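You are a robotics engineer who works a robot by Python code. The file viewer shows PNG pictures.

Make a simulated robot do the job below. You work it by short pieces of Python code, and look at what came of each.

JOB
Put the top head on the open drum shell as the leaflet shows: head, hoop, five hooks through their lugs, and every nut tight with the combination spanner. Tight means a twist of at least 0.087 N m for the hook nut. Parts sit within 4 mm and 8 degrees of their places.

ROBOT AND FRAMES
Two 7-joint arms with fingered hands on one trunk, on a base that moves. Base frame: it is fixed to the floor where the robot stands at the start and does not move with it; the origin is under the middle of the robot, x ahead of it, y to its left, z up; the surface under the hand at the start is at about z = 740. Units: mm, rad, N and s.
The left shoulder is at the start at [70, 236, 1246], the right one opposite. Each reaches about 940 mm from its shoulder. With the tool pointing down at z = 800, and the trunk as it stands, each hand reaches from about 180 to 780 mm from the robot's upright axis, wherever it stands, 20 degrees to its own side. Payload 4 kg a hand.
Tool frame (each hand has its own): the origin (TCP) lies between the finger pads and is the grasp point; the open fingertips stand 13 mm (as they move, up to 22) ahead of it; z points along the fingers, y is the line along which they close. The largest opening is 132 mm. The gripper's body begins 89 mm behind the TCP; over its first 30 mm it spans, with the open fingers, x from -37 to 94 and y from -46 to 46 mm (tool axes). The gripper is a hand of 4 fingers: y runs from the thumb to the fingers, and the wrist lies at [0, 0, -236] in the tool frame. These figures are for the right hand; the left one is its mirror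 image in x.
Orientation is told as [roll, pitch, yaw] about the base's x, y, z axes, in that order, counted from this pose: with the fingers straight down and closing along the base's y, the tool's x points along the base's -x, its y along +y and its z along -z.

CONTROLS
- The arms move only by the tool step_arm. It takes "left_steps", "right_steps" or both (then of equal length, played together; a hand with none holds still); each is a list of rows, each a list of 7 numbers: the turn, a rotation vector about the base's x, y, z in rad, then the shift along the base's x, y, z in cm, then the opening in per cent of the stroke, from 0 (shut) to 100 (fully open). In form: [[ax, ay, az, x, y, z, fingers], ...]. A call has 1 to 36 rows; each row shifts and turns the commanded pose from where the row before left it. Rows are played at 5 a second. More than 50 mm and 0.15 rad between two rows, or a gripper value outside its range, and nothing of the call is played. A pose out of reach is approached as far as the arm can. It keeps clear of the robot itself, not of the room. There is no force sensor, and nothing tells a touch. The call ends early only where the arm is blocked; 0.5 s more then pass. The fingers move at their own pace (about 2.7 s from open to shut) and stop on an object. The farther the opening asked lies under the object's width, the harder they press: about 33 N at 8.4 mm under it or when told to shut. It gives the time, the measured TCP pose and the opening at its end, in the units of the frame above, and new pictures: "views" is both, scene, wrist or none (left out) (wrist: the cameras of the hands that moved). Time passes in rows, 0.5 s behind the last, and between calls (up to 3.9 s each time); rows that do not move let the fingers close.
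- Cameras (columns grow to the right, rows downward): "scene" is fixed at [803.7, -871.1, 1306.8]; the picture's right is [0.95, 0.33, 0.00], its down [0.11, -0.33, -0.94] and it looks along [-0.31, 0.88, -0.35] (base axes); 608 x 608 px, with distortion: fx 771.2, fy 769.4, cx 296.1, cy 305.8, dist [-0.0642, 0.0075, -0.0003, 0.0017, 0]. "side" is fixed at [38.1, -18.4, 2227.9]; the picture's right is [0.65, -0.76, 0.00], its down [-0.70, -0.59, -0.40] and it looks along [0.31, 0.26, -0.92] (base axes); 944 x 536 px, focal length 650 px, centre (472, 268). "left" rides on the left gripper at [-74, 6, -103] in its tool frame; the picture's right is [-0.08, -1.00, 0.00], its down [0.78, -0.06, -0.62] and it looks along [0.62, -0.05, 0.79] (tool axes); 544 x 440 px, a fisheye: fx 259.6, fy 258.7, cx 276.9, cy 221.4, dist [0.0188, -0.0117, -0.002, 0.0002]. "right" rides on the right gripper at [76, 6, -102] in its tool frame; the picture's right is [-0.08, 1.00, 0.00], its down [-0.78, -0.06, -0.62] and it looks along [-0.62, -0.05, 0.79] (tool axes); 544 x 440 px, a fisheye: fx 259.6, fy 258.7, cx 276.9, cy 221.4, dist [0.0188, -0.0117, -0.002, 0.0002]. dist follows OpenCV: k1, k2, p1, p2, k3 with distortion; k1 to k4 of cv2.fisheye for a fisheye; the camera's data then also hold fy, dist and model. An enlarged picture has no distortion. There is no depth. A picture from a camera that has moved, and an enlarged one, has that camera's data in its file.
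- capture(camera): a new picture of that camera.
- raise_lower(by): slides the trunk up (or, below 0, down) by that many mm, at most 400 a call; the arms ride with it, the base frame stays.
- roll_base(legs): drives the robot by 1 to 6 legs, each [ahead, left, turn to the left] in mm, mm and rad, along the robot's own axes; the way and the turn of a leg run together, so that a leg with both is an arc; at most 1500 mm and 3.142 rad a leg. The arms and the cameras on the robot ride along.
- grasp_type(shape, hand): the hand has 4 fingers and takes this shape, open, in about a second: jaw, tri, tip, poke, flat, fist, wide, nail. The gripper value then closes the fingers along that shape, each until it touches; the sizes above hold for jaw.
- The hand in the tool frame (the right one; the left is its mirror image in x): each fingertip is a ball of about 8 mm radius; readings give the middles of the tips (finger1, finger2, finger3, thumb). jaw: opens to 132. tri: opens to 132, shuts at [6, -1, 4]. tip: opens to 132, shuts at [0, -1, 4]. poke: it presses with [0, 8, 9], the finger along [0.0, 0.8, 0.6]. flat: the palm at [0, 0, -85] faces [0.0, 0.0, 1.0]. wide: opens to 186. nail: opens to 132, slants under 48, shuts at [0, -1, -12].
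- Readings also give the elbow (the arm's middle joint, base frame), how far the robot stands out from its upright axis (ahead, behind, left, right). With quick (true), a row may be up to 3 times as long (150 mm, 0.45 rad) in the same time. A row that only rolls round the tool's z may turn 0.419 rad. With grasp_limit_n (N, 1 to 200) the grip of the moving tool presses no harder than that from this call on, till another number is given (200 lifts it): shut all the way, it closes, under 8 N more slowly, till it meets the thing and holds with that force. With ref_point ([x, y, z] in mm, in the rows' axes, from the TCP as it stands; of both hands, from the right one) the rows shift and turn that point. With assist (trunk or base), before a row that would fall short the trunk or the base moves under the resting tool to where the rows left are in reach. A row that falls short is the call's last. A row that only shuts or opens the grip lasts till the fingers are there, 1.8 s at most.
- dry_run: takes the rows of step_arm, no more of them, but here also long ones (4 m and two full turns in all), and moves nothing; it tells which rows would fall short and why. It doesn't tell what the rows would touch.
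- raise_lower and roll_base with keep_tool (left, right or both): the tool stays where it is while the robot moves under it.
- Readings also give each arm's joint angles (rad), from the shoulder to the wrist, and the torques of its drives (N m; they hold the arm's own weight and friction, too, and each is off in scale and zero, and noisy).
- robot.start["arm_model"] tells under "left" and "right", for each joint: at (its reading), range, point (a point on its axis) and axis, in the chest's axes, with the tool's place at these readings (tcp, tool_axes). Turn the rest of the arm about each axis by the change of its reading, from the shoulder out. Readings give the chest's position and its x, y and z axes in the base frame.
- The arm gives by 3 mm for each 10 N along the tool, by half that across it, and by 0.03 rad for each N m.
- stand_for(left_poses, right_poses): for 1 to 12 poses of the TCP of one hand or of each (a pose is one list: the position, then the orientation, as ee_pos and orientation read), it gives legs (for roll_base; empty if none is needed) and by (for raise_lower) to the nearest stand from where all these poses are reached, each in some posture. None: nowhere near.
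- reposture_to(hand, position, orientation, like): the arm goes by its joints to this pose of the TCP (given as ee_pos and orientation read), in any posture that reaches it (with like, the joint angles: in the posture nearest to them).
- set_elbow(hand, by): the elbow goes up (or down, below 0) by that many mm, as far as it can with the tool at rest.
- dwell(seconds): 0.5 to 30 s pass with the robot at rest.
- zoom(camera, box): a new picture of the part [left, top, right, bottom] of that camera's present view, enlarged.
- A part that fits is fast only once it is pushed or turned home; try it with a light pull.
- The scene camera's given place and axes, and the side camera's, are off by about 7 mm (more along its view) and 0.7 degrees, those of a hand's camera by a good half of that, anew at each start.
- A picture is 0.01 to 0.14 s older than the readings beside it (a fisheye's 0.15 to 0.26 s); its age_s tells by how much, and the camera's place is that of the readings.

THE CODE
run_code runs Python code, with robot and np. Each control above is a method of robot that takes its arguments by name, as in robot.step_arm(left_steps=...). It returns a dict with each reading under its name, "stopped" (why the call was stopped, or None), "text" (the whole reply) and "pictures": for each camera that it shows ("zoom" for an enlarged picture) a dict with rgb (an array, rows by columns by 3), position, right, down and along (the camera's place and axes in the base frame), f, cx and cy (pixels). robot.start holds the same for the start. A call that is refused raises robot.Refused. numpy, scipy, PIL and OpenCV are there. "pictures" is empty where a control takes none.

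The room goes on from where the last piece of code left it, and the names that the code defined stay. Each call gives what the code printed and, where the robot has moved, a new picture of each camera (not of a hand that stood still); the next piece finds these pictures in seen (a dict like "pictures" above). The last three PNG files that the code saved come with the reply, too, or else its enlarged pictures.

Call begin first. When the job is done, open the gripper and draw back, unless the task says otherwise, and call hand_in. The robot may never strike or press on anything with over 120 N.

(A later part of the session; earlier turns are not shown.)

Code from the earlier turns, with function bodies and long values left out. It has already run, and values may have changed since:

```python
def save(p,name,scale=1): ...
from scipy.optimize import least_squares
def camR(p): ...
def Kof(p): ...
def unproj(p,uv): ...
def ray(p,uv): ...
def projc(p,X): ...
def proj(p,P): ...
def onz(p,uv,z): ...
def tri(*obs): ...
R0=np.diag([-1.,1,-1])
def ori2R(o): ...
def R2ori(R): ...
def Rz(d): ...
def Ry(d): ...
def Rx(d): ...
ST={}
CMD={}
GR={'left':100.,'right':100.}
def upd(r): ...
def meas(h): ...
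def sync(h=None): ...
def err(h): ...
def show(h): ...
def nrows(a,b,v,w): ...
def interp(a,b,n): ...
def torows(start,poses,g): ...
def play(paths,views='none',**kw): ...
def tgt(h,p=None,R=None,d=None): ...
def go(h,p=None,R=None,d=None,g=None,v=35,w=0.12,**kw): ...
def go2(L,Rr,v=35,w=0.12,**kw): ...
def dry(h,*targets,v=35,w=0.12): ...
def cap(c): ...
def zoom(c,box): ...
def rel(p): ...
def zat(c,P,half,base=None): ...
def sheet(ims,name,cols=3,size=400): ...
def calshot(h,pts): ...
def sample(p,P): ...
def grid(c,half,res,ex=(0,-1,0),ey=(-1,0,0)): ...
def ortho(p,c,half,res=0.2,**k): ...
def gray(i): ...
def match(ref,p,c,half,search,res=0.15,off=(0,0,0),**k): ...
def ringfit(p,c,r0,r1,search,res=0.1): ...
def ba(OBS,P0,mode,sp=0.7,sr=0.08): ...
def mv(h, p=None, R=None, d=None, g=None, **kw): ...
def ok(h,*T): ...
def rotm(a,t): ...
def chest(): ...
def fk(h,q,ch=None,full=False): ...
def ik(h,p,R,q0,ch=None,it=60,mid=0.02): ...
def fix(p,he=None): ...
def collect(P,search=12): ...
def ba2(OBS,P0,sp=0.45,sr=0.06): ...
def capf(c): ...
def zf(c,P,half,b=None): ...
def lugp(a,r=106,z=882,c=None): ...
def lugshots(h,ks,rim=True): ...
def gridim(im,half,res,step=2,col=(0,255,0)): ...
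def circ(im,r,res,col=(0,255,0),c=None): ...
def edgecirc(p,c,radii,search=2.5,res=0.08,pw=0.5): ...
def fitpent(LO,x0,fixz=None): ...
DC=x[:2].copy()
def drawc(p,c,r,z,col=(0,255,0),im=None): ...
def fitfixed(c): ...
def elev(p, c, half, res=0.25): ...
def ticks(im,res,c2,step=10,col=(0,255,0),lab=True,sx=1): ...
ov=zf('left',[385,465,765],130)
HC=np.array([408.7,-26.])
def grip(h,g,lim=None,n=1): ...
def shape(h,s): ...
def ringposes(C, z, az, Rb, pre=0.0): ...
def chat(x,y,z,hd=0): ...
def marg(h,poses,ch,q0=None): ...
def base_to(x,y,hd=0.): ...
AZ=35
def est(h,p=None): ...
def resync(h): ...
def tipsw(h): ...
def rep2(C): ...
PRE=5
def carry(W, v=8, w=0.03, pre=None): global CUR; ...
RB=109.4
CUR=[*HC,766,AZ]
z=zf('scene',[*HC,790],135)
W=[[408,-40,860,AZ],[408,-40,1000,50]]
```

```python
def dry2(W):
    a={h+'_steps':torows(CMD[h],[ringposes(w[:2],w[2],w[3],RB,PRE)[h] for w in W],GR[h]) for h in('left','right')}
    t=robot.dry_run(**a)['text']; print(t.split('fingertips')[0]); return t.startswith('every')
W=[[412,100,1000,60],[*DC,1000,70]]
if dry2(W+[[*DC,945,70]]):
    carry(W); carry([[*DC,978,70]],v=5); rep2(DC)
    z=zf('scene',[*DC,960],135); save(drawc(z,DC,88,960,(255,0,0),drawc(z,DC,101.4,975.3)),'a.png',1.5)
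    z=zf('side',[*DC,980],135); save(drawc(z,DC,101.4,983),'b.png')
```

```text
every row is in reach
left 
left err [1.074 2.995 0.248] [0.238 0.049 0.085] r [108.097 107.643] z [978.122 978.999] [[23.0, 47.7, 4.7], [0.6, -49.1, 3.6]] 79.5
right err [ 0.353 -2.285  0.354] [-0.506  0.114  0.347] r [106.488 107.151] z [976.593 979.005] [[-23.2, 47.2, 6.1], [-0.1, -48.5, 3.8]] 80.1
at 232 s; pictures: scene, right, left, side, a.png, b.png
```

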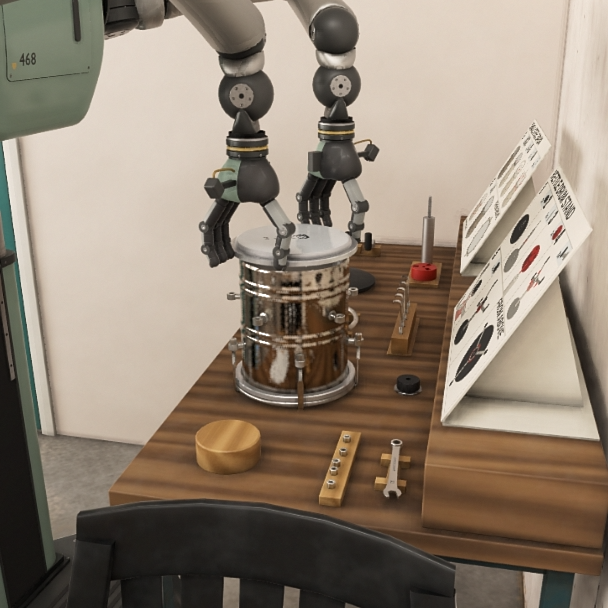

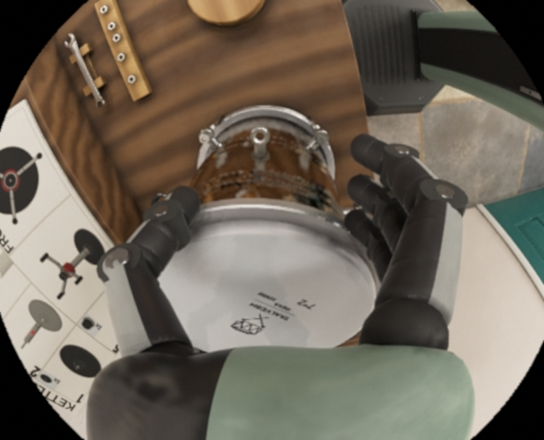

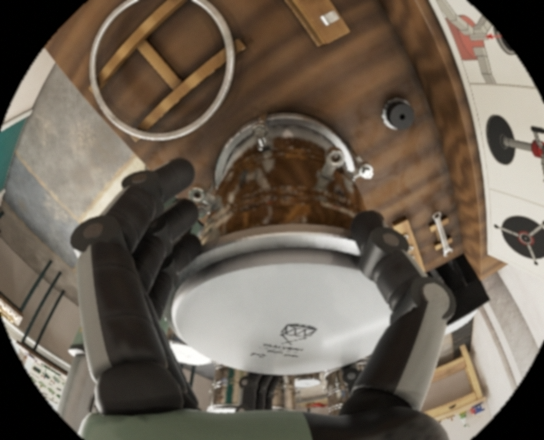

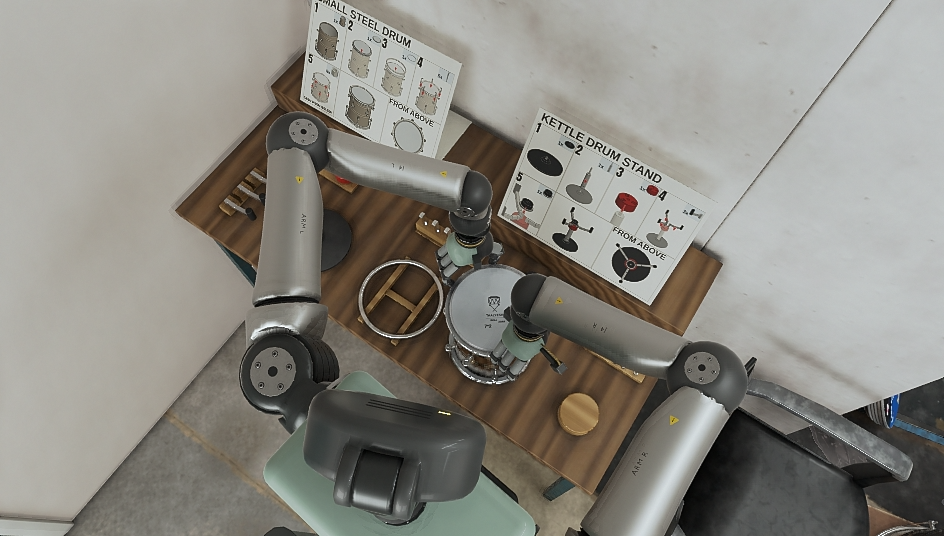

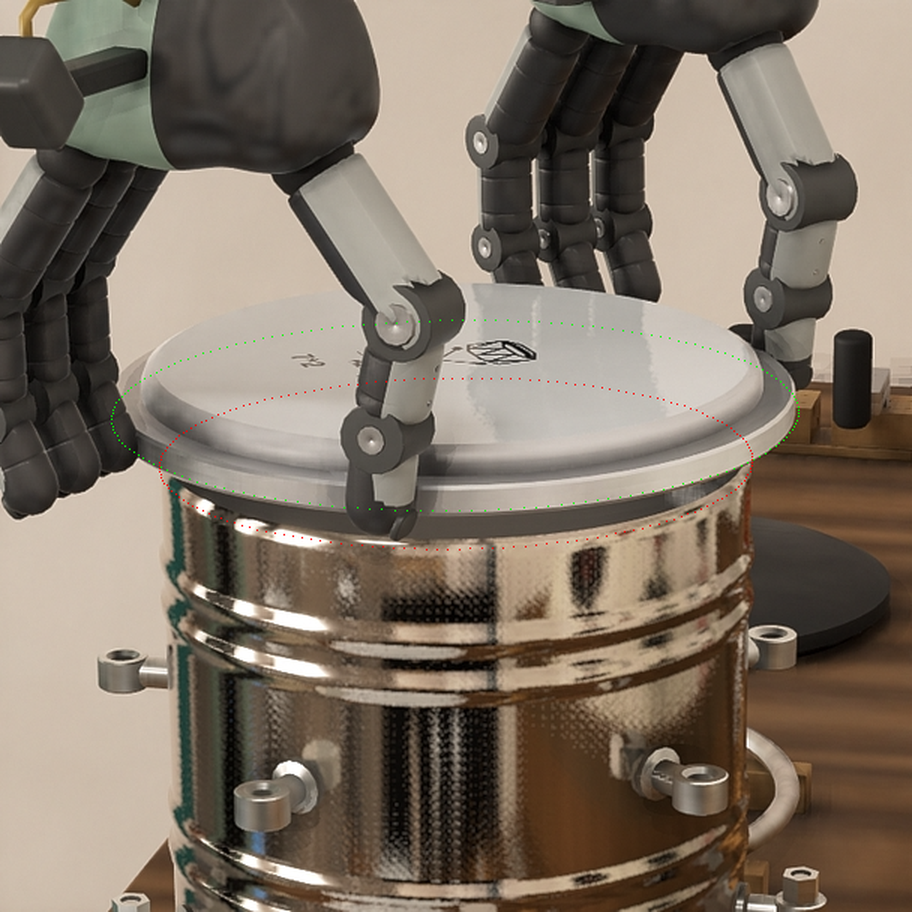

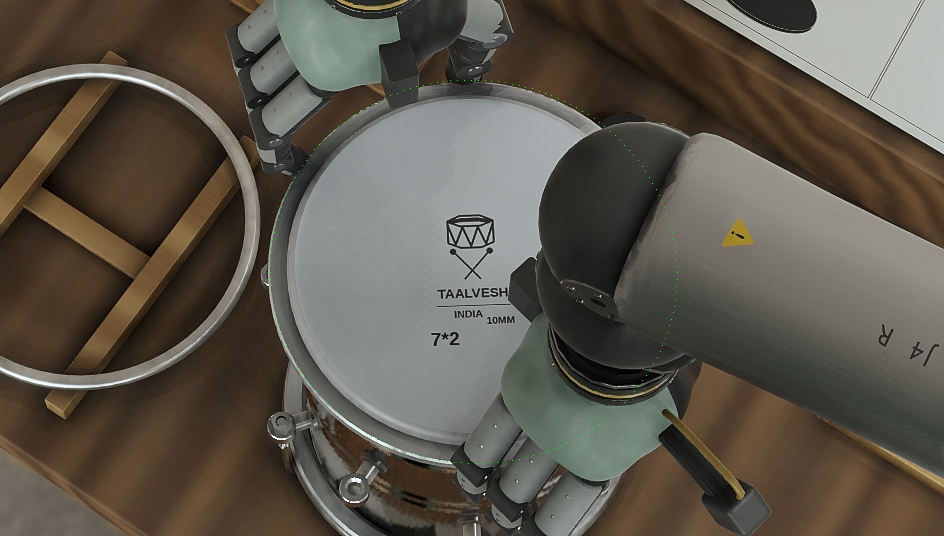

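```python
def zerr(): return np.array([est(h)[0][2]-CMD[h][0][2] for h in('left','right')])
for zz in[967,963,960,957,954,951,949,947,945]:
    carry([[*DC,zz,70]],v=2); e=zerr(); print(zz,e,err('left')[1],err('right')[1])
    if e.mean()>1.6: break
rep2(DC)
z=zf('scene',[*DC,950],125); save(drawc(z,DC,101.4,CUR[2]-2.7),'a.png',1.5)
```

```text
967 [-0.483  1.71 ] [0.205 0.208 0.2  ] [-0.519  0.001  0.347]
963 [0.948 2.16 ] [0.238 0.049 0.085] [-0.519  0.001  0.347]
960 [1.811 0.954] [ 0.081 -0.19   0.142] [-0.506  0.114  0.347]
957 [0.885 1.41 ] [0.19  0.081 0.257] [-0.519  0.001  0.233]
954 [1.24 1.86] [ 0.127 -0.015  0.257] [-0.519  0.001  0.347]
951 [0.866 1.436] [ 0.223 -0.078  0.257] [-0.633  0.014  0.233]
949 [0.84  1.904] [ 0.127 -0.015  0.257] [-0.506  0.115  0.232]
947 [2.84  1.985] [ 0.127 -0.015  0.257] [-0.405 -0.012  0.233]
left err [0.879 2.591 2.84 ] [ 0.127 -0.015  0.257] r [107.463 108.385] z [949.241 950.092] [[23.3, 47.9, 5.1], [-0.5, -48.9, 4.2]] 78.9
right err [ 0.439 -2.259  1.985] [-0.405 -0.012  0.233] r [107.719 108.218] z [947.678 949.74 ] [[-22.6, 48.7, 5.6], [0.9, -48.6, 3.8]] 79.5
at 239 s; pictures: scene, right, left, side, a.png
```

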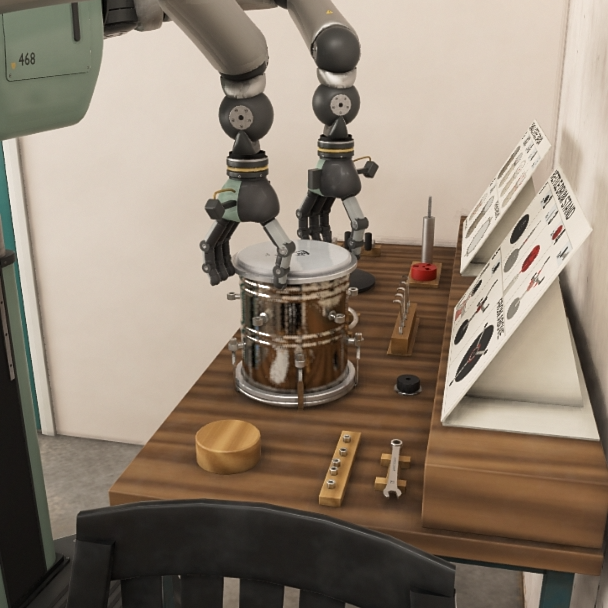

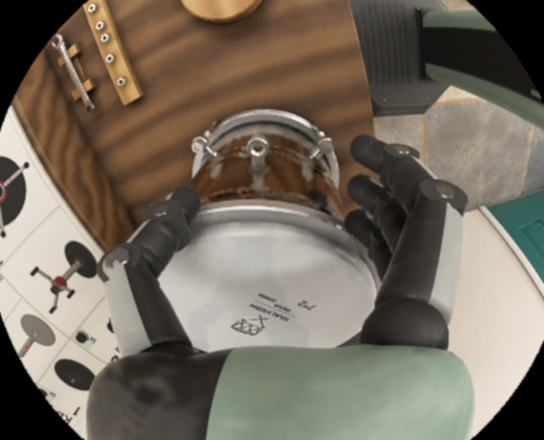

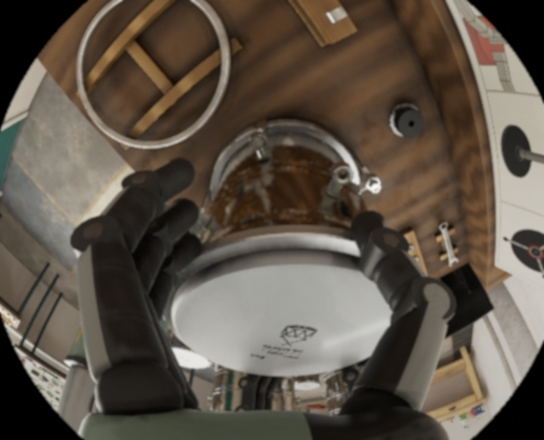

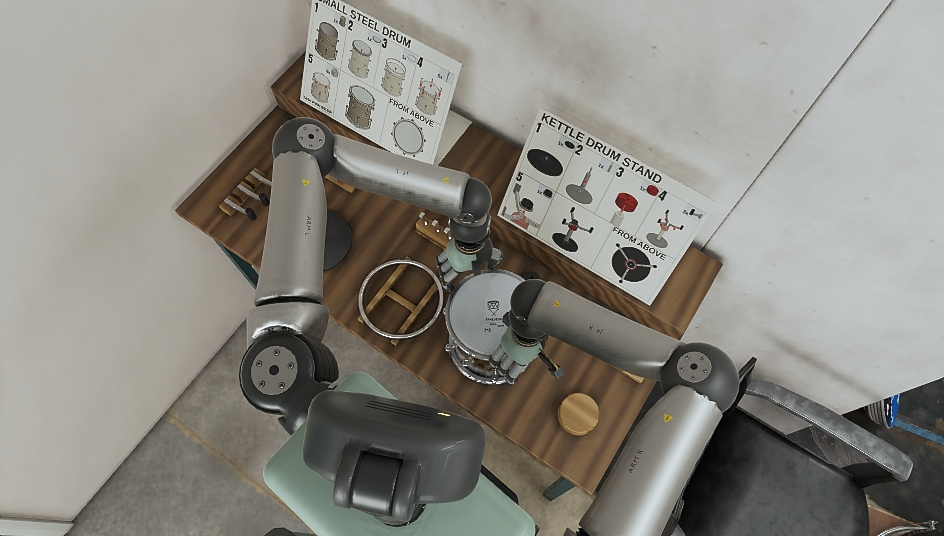

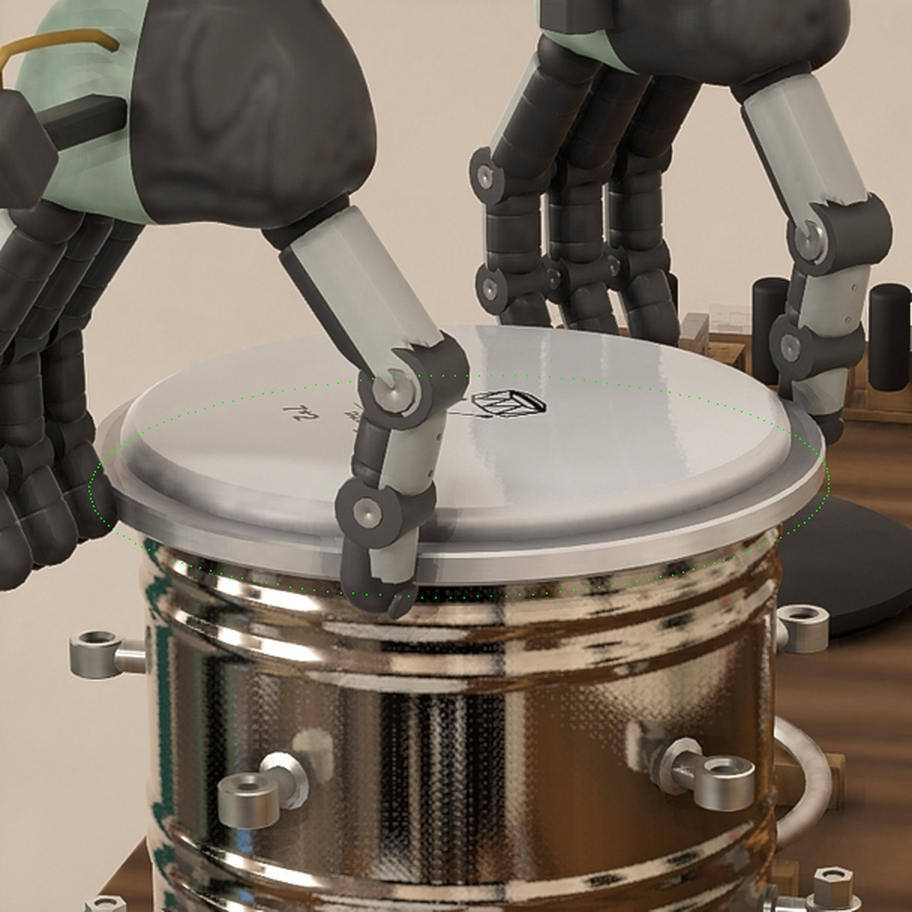

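```python
carry([[*DC,945,70]],v=2); print(zerr()); rep2(DC)
carry([[*DC,947,70]],v=2)
for pre in[2,-1,-6,-14]: carry([[*DC,947,70]],pre=pre)
carry([[*DC,1020,70]],pre=-16,v=25)
ims=[]
for h in('left','right'):
    z=zf(h,[*DC,955],110); ims.append(drawc(z,DC,101.4,954.5))
z=zf('scene',[*DC,950],125); save(drawc(z,DC,101.4,947.5),'a.png',1.5); sheet(ims,'b.png',2,544)
```

```text
[1.348 3.234]
left err [0.525 2.825 1.348] [ 0.033 -0.159  0.199] r [108.263 108.091] z [945.005 947.947] [[23.1, 48.4, 5.7], [-0.3, -49.1, 3.0]] 79.5
right err [-1.212 -1.94   3.234] [-0.177 -0.038  0.347] r [107.556 107.578] z [947.216 948.985] [[-23.3, 47.6, 5.4], [0.9, -48.6, 3.8]] 79.2
at 245 s; pictures: scene, right, left, side, a.png, b.png
```

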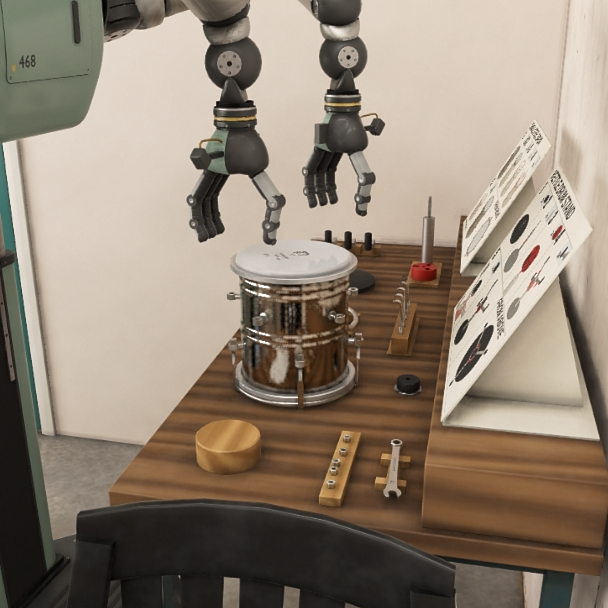

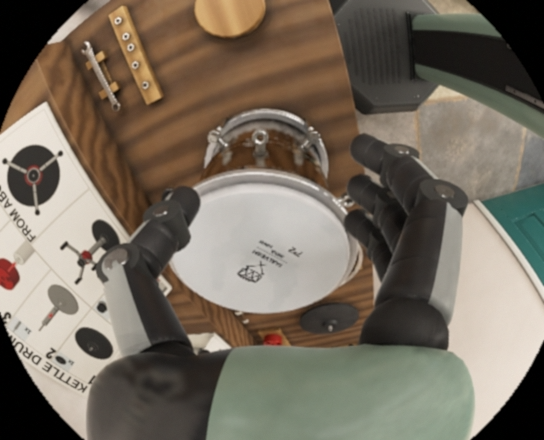

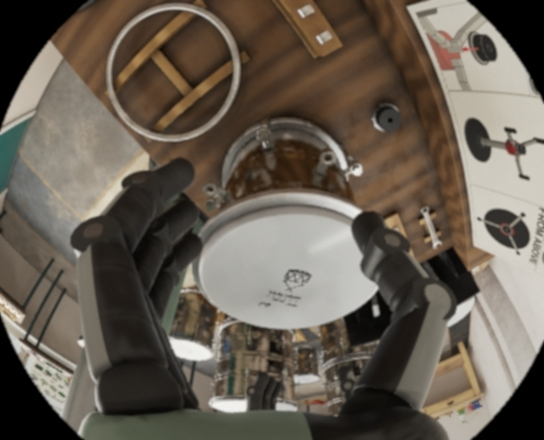

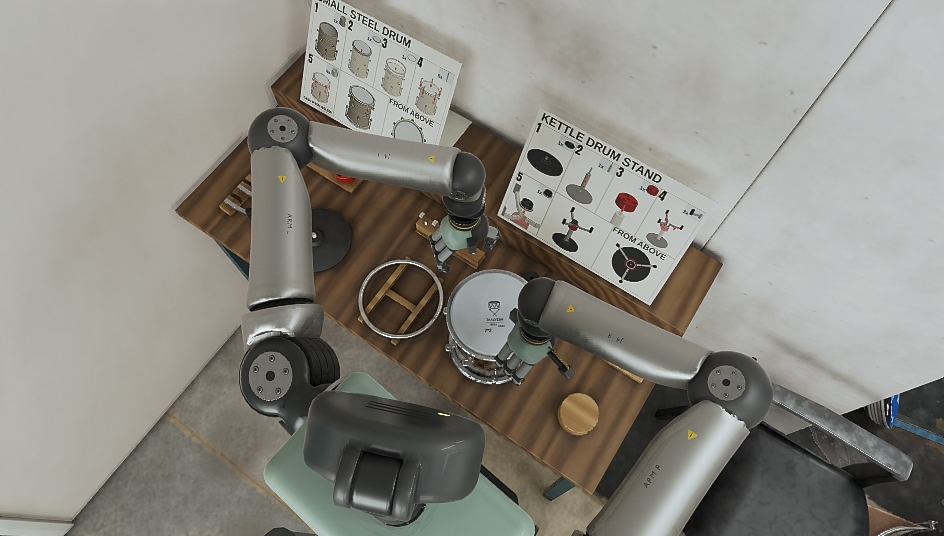

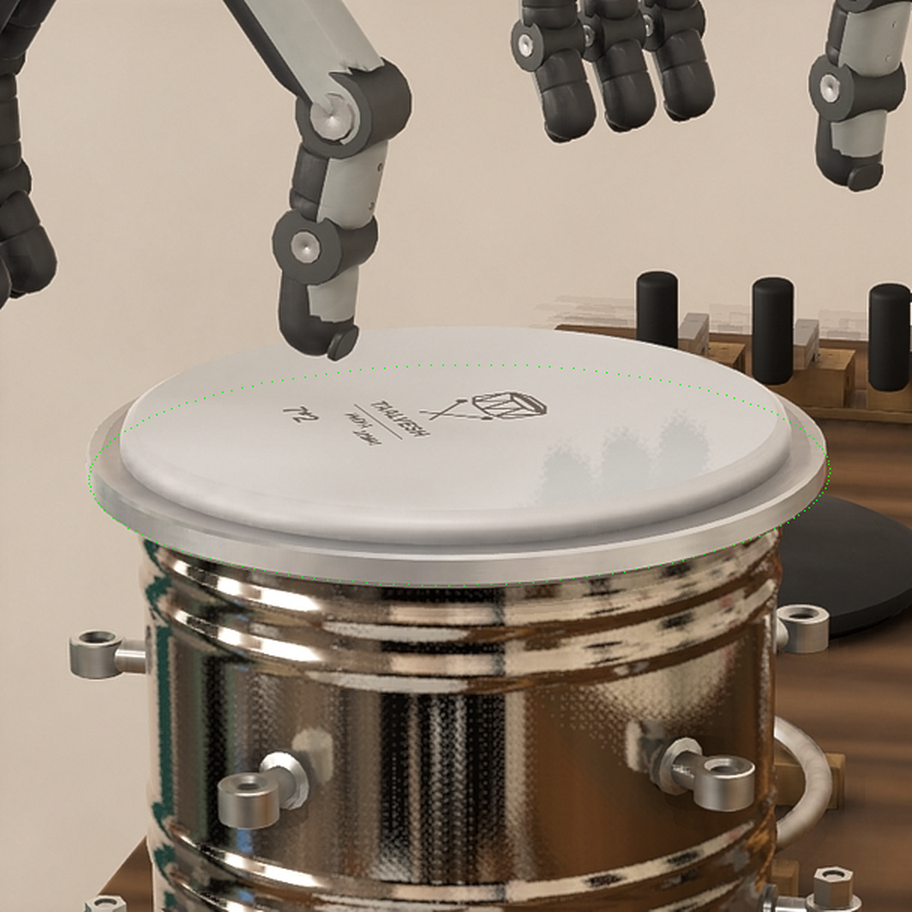

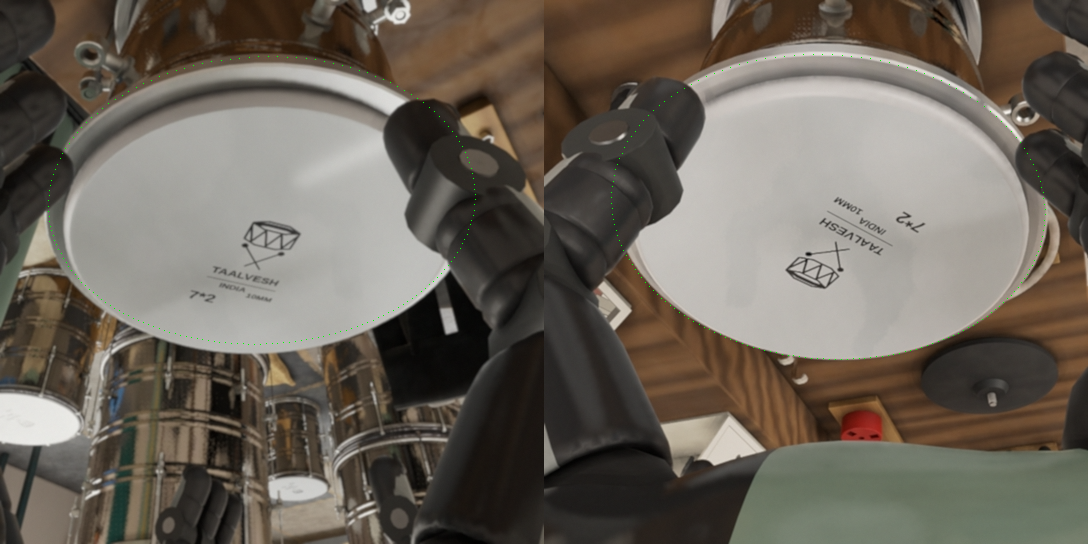

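```python
def ringmid(p,c,R,w=9,res=0.1):
    a=np.radians(np.arange(0,360,3)); rr=np.arange(R-w,R+w,res)
    P=np.array(c,float)+np.stack([np.cos(a)[:,None]*rr,np.sin(a)[:,None]*rr,np.zeros((len(a),len(rr)))],-1)
    im=sample(p,P).astype(float); s=im[...,2]/(im[...,0]+8)   # blue/red: steel against wood
    m=(s>0.72)&(im.sum(-1)>200); out=[]
    for i in range(len(a)):
        idx=np.where(m[i])[0]
        if len(idx)>50 and idx[0]>2 and idx[-1]<len(rr)-3 and idx[-1]-idx[0]<130: out.append((P[i,(idx[0]+idx[-1])//2],(idx[-1]-idx[0])*res))
    return np.array([o[0] for o in out]),np.median([o[1] for o in out])
def fitring(views,x0):
    O=[]
    for p in views:
        P,w=ringmid(p,x0[:3],x0[3]); print(p['cam'],len(P),w); O.append((p,proj(p,P)))
    def f(x): return np.concatenate([np.linalg.norm(onz(p,uv,x[2])[:,:2]-x[:2],axis=1)-x[3] for p,uv in O])
    s=least_squares(f,x0,loss='soft_l1',f_scale=0.3); print(s.x,np.median(np.abs(s.fun))); return s.x
OC=np.array([357.7,474.8,762])
v2=zf('left',OC,125); v3=zf('side',OC,125)
x=fitring([ov,v2,v3],[*OC,98]); x=fitring([ov,v2,v3],x); OC=x[:3]; OR=x[3]
for az in[110,125,140]:
  W=[ringposes(OC,OC[2],az,110.3),ringposes(OC,1000,az-10,110.3),ringposes(DC,1000,100,110.3),ringposes(DC,955,100,110.3)]
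  print(az,W[0]['left'][0],np.degrees(R2ori(W[0]['left'][1])),W[0]['right'][0],np.degrees(R2ori(W[0]['right'][1])))
  for bx,by,bz in[(-30,330,1346),(-60,370,1346),(-90,370,1300)]:
    print(az,bx,by,bz,[float(round(marg(h,[w[h] for w in W],chat(bx,by,bz)),2)) for h in('left','right')])
```

```text
left 120 7.7
left 82 8.3
side 120 8.8
[356.029 473.639 760.729  98.417] 0.6276228745892993
left 120 7.7
left 89 8.5
side 120 8.8
[355.964 473.435 761.147  98.39 ] 0.6359196945018653
110 [320.232 577.706 765.647] [ 0.     0.    96.581] [395.616 370.591 765.647] [  0.      0.    123.419]
110 -30 330 1346 [0.15, 0.24]
110 -60 370 1346 [0.23, 0.23]
110 -90 370 1300 [0.22, 0.21]
125 [294.463 564.905 765.647] [  0.      0.    111.581] [420.883 384.358 765.647] [  0.      0.    138.419]
125 -30 330 1346 [0.06, 0.24]
125 -60 370 1346 [0.16, 0.23]
125 -90 370 1300 [0.22, 0.21]
140 [272.884 545.87  765.647] [  0.      0.    126.581] [441.725 404.195 765.647] [  0.      0.    153.419]
140 -30 330 1346 [-0.15, 0.24]
140 -60 370 1346 [0.09, 0.23]
140 -90 370 1300 [0.14, 0.21]
at 245 s; pictures: 461_zoom.png, 463_zoom.png
```

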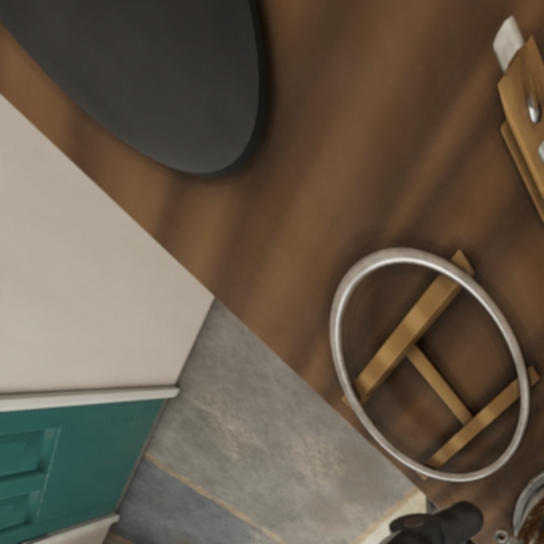

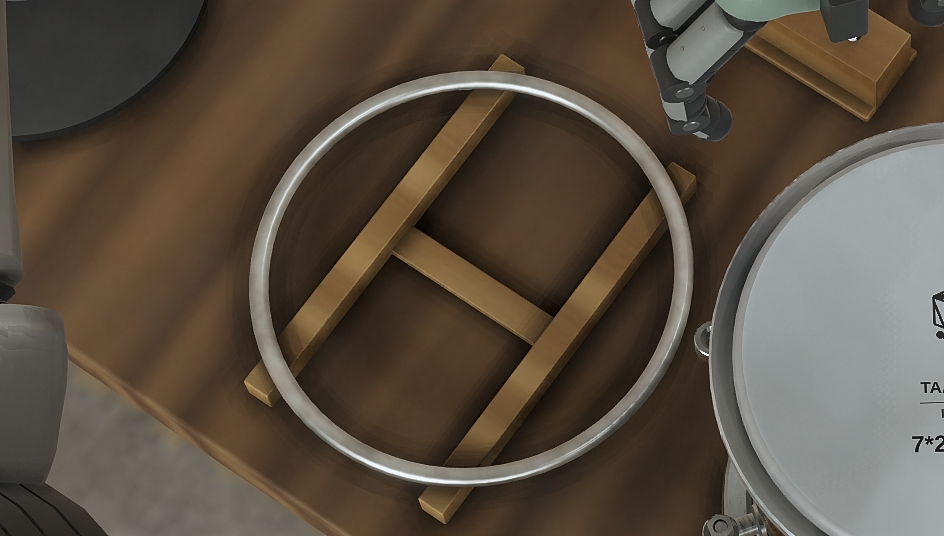

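```python
WG=50.
def ringposes(C,z,az,Rb,pre=0.):
    out={}
    for h,a in(('left',az),('right',az+180)):
        f=np.array([-23. if h=='right' else 23.,WG/2+7.8,5.5]); t=np.array([0.,-WG/2-9,4.])
        R=Rz(az)@R0
        u=np.array([np.cos(np.radians(a)),np.sin(np.radians(a)),0])
        ch=R@(f-t); ch[2]=0; L=np.linalg.norm(ch)
        R=Rz(-np.degrees(np.arcsin((ch@u)/L))*np.sign(np.cross(ch,u)[2]))@R
        ch=R@(f-t); assert abs(ch@u)<0.5
        m=np.array([C[0],C[1],z])+u*(np.sqrt((Rb+.3)**2-(L/2)**2)-pre)
        out[h]=(m-R@((f+t)/2),R)
    return out
az=63
W=[ringposes(OC,OC[2],az,110.6),ringposes(OC,900,az+10,110.6),ringposes(OC+[0,20,0],1000,85,110.6),ringposes(DC,1000,85,110.6),ringposes(DC,955,85,110.6)]
print(az,W[0]['left'][0],np.degrees(R2ori(W[0]['left'][1])),W[0]['right'][0],np.degrees(R2ori(W[0]['right'][1])))
for bx,by,bz in[(-30,330,1346),(-60,370,1346),(-60,420,1346),(-90,400,1346)]:
    print(az,bx,by,bz,[float(round(marg(h,[w[h] for w in W],chat(bx,by,bz)),2)) for h in('left','right')])
```

```text
63 [411.545 575.522 765.897] [ 0.     0.    44.001] [306.044 368.465 765.897] [ 0.     0.    81.999]
63 -30 330 1346 [0.17, 0.23]
63 -60 370 1346 [0.21, 0.22]
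63 -60 420 1346 [0.25, 0.19]
63 -90 400 1346 [0.24, 0.21]
at 245 s; pictures: none, as the robot has not moved
```

```python
print(ST['left_elbow'],ST['stands out'])
go2(tgt('left',d=[0,0,30]),tgt('right',d=[0,0,30]))
base_to(-60,380)
grip('left',38,n=2); grip('right',38,n=2)
AZ=63; RB=110.6
A=ringposes(OC,1040,AZ,RB,-12); B=ringposes(OC,810,AZ,RB,-12)
resync('left');resync('right')
t=robot.dry_run(**{h+'_steps':torows(CMD[h],[A[h],B[h]],GR[h]) for h in A})['text']; print(t)
if t.startswith('every'):
    go2(A['left'],A['right']); 
    B1=ringposes(OC,900,AZ,RB,-12); go2(B1['left'],B1['right'],v=25)
    vs=[zf(h,OC,125) for h in A]
    x=fitring([ov,v3]+vs,[*OC,OR]); print(ST['left_fingertips'],ST['right_fingertips'])
    sheet([drawc(v,x,x[3],x[2]) for v in vs],'a.png',2,544)
```

```text
[281.9, 559.8, 1420.4] [560.0, 288.0, 560.0, 304.0]
base None [-55.4, 371.1, -0.009] [-51.0, 371.7, 1346.5]
every row is in reach
left fingertips at the last pose, as now bent (base frame): [[411.0, 626.0, 810.0], [395.0, 610.0, 810.0], [378.0, 594.0, 810.0], [442.0, 561.0, 812.0]]
right fingertips at the last pose, as now bent (base frame): [[265.0, 340.0, 808.0], [268.0, 363.0, 809.0], [271.0, 386.0, 809.0], [334.0, 354.0, 811.0]]
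left 120 7.7
side 120 8.8
left 83 7.6000000000000005
right 69 6.9
[356.308 473.365 763.527  97.906] 0.7604175666003954
[[-22.9, 33.2, 4.3], [-0.3, 33.3, 5.1], [23.6, 33.0, 5.1], [-0.2, -35.5, 3.1]] [[23.0, 32.6, 5.3], [0.0, 32.9, 4.6], [-23.2, 33.3, 4.6], [-0.3, -33.9, 3.1]]
at 253 s; pictures: scene, right, left, side, a.png
```

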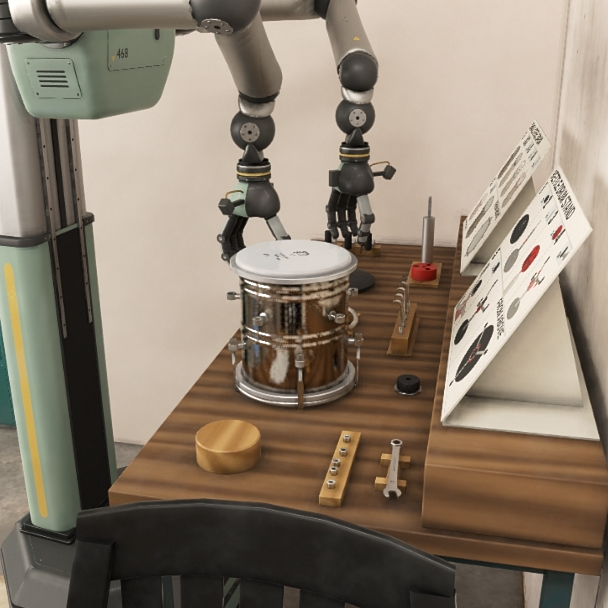

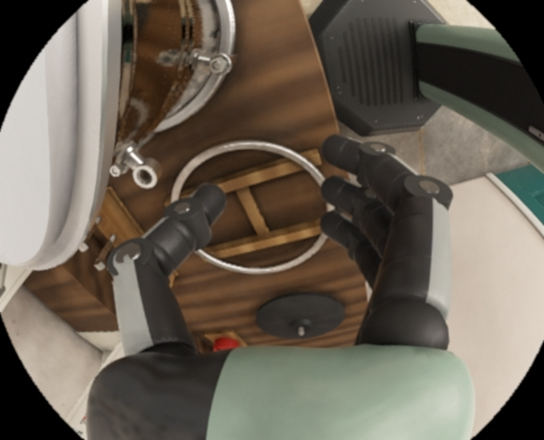

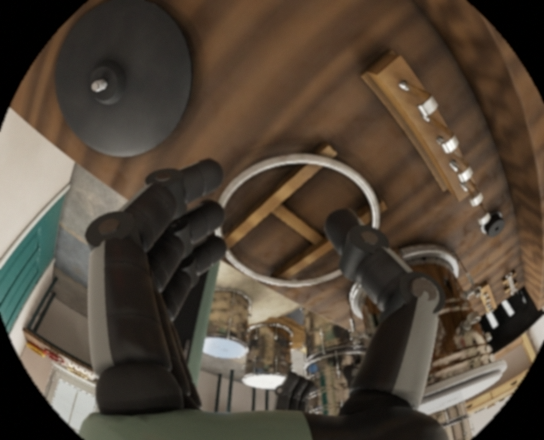

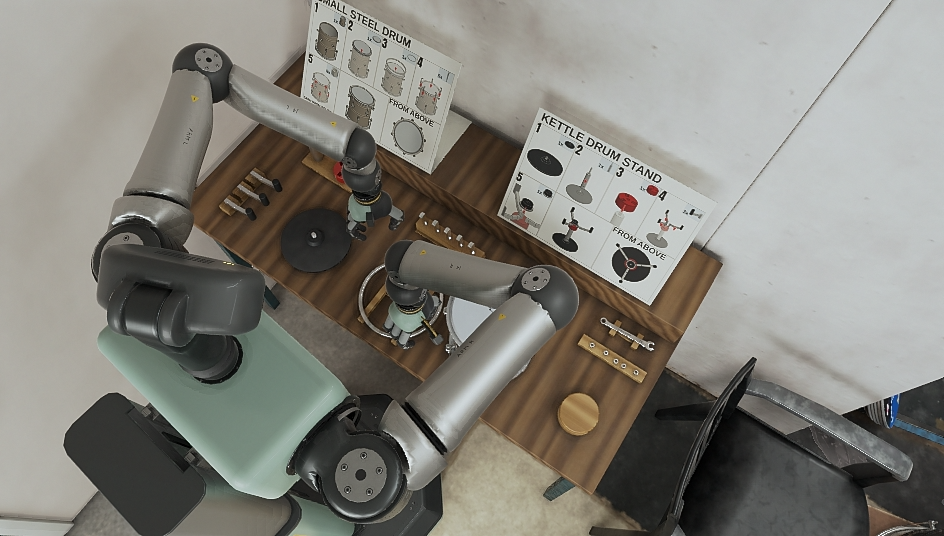

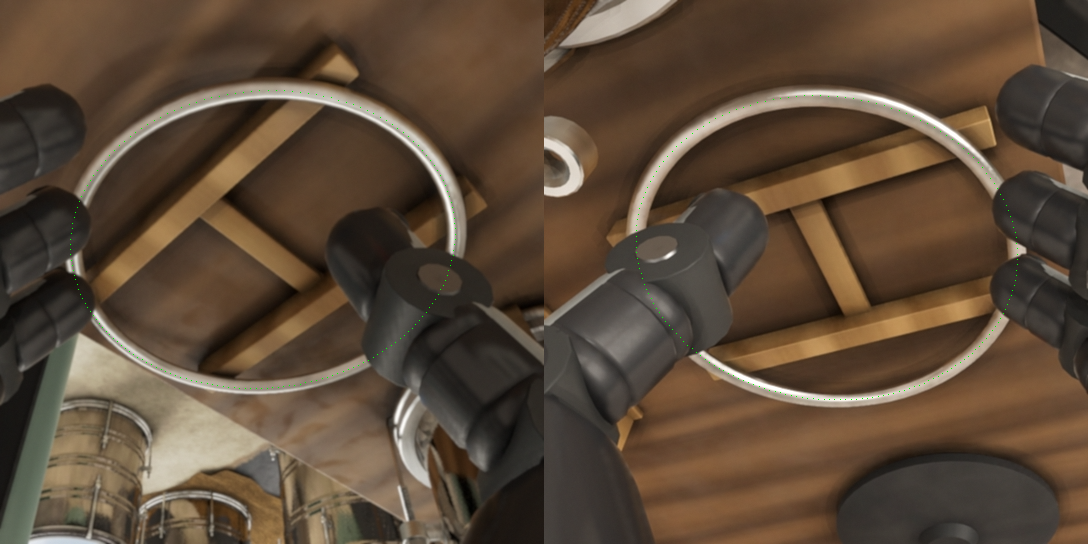

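```python
OC=x[:3].copy(); RB=110.2
B=ringposes(OC,800,AZ,RB,-8); go2(B['left'],B['right'],v=20)
resync('left');resync('right')
B=ringposes(OC,763.3,AZ,RB,-6); go2(B['left'],B['right'],v=8); rep2(OC[:2])
sheet([zf(h,meas(h)[0],70) for h in A],'a.png',2,544)
```

```text
left err [-1.583  0.006  0.672] [0.163 0.078 0.002] r [115.619 115.263] z [763.697 765.515] [[23.6, 33.0, 5.1], [-0.2, -35.5, 3.1]] 50.2
right err [ 0.277 -0.61   1.496] [-0.235 -0.025  0.278] r [116.787 116.309] z [764.82  766.479] [[-23.2, 33.3, 4.6], [-0.3, -33.9, 3.1]] 50.1
at 257 s; pictures: scene, right, left, side, a.png
```

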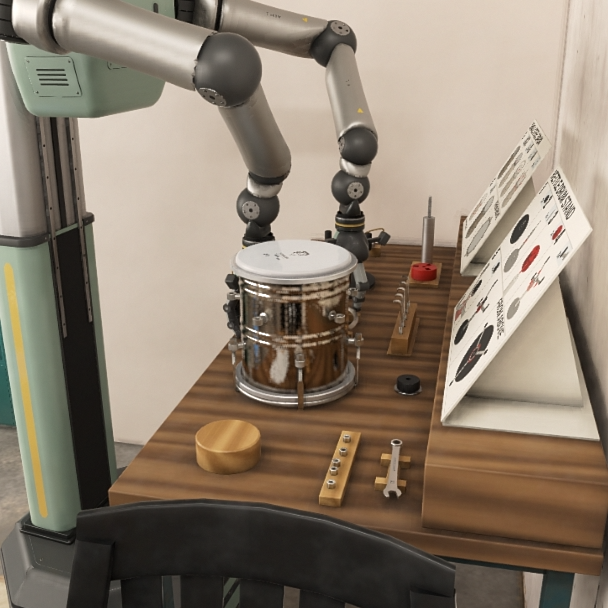

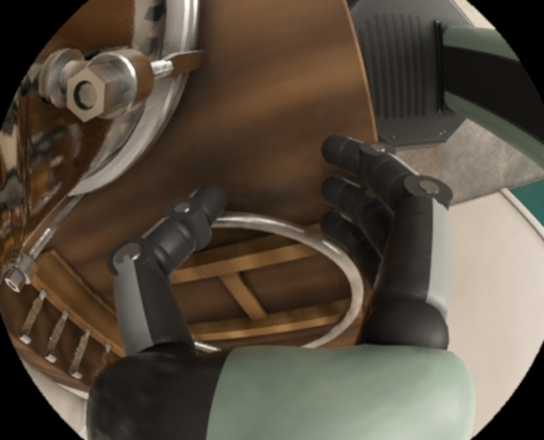

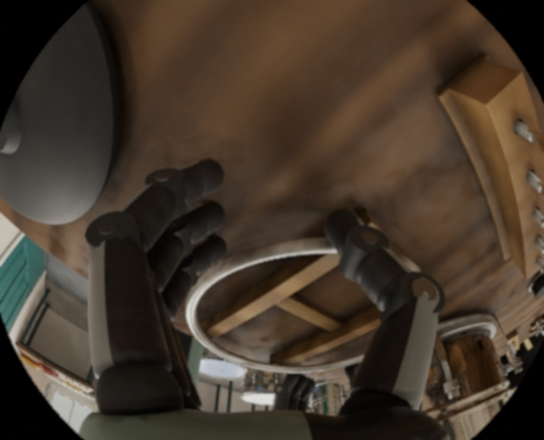

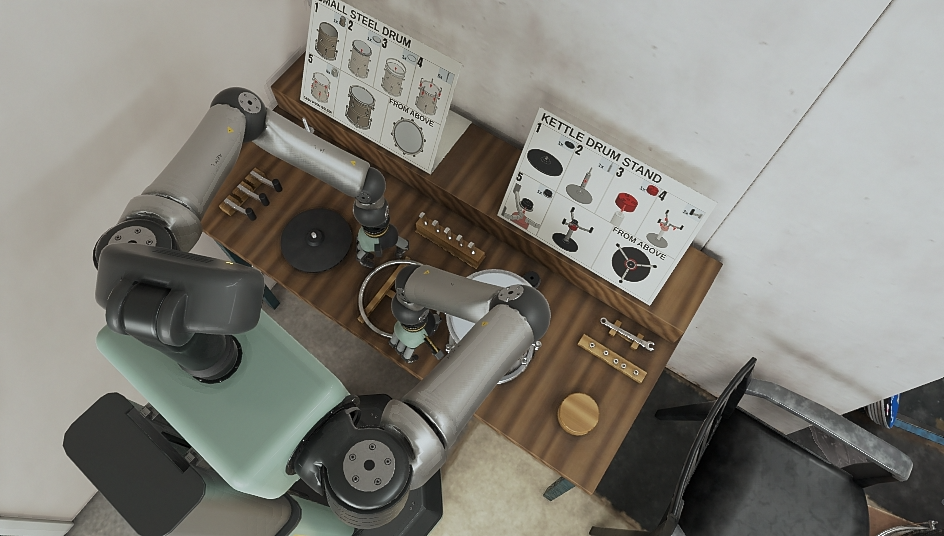

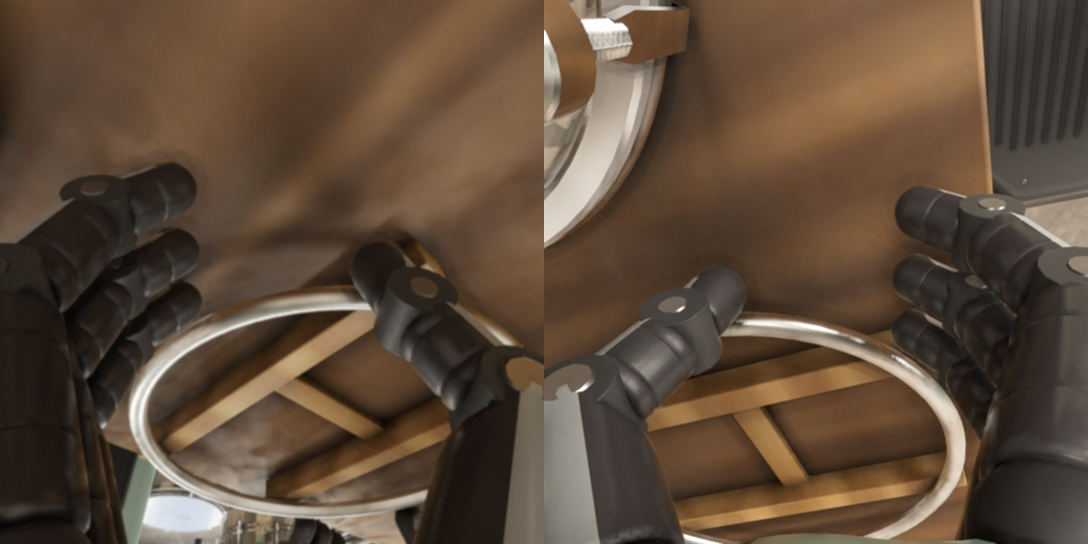

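```python
CUR=[OC[0],OC[1],761.3,AZ]
for pre in[-6,-2,1,3,5]: carry([CUR],pre=pre)
rep2(OC[:2])
carry([[OC[0],OC[1],767,AZ]],v=2); carry([[OC[0],OC[1]+3,788,AZ]],v=5); rep2(np.array(CUR[:2]))
sheet([drawc(zf(h,meas(h)[0],70),CUR,97.9,790.2) for h in A],'a.png',2,544)
```

```text
left err [ 0.603  3.843 -1.179] [ 0.119 -0.204  0.289] r [110.378 109.793] z [760.348 760.706] [[22.4, 33.5, 4.4], [-0.7, -32.5, 4.2]] 48.6
right err [-0.891 -3.159  1.599] [-0.689  0.039 -0.009] r [109.304 109.176] z [762.539 763.685] [[-23.1, 34.0, 4.8], [0.1, -33.9, 4.0]] 48.6
left err [-1.838  1.111 -1.022] [-0.165 -0.159 -0.227] r [107.134 105.484] z [787.195 789.067] [[22.9, 33.2, 4.4], [-0.4, -34.7, 2.8]] 49.8
right err [-0.374 -0.962  0.909] [-0.292 -0.018  0.278] r [107.031 107.129] z [788.308 790.896] [[-23.5, 33.6, 5.2], [0.5, -34.6, 2.8]] 50.2
at 263 s; pictures: scene, right, left, side, a.png
```

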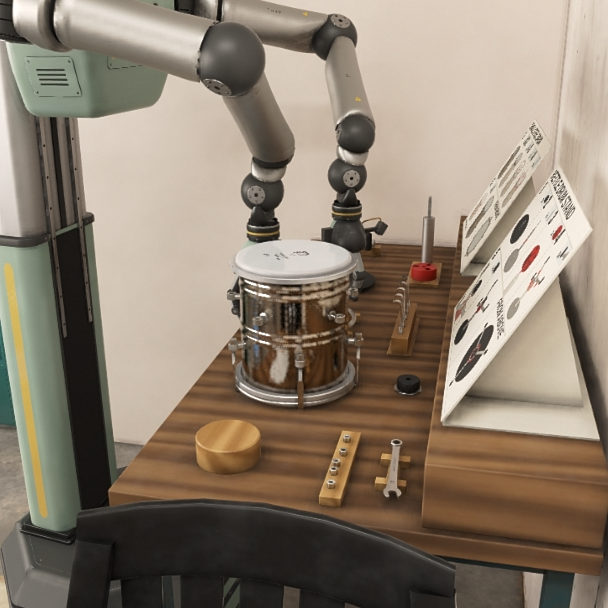

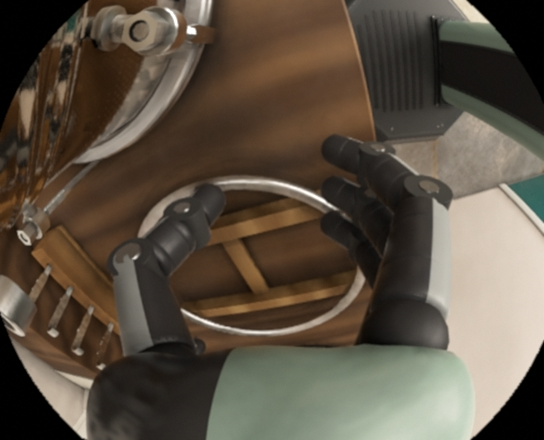

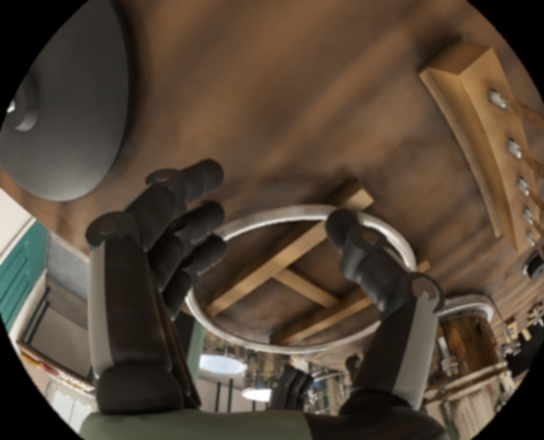

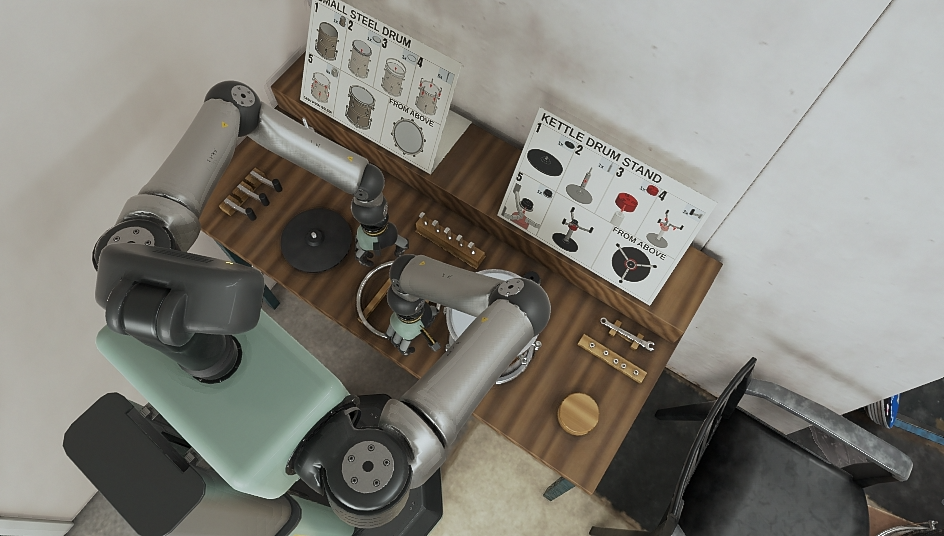

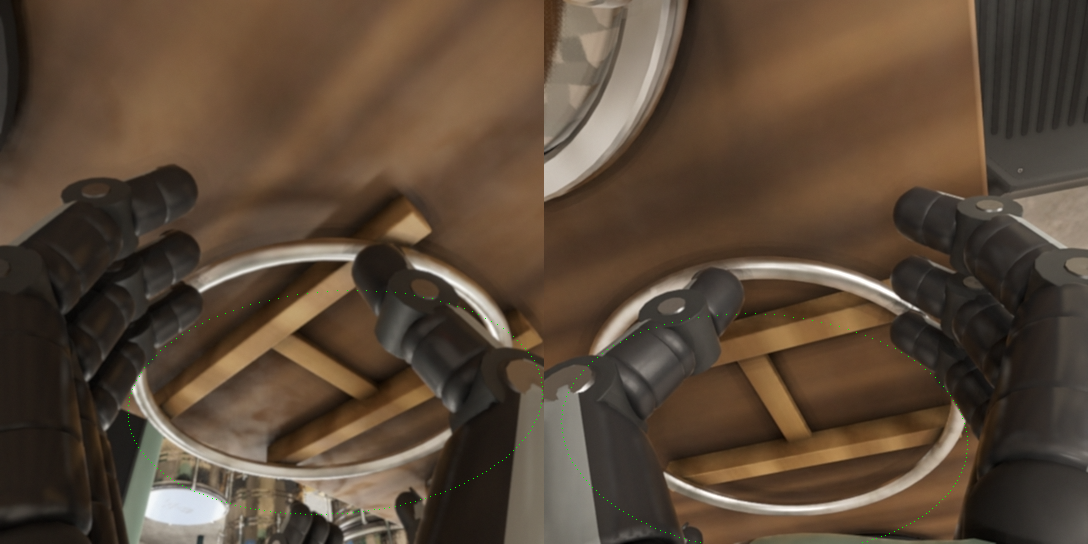

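```python
carry([[OC[0],OC[1]+3,790,AZ]],pre=-10)
carry([[OC[0],OC[1]+8,850,AZ]],pre=-10,v=20)
vs=[zf(h,OC,125) for h in A]
x=fitring(vs,[*OC,OR])
ims=[]
for v in [ov]+vs: 
    im=ticks(ortho(v,[OC[0],OC[1],759.3],125,0.4),0.4,0,lab=False)
    B=ringposes(OC,761,AZ,RB,0)
    for h in B:
        for t in ST[h+'_fingertips']:
            P=B[h][0]+B[h][1]@t; im=circ(im,[8],0.4,(255,0,0),c=(312-(P[1]-OC[1])/0.4,312-(P[0]-OC[0])/0.4))
    ims.append(im)
sheet(ims,'a.png',3,500)
```

```text
left 57 7.1000000000000005
right 69 6.800000000000001
[351.634 475.144 762.083  98.331] 0.21318442179998698
at 265 s; pictures: scene, right, left, side, a.png
```

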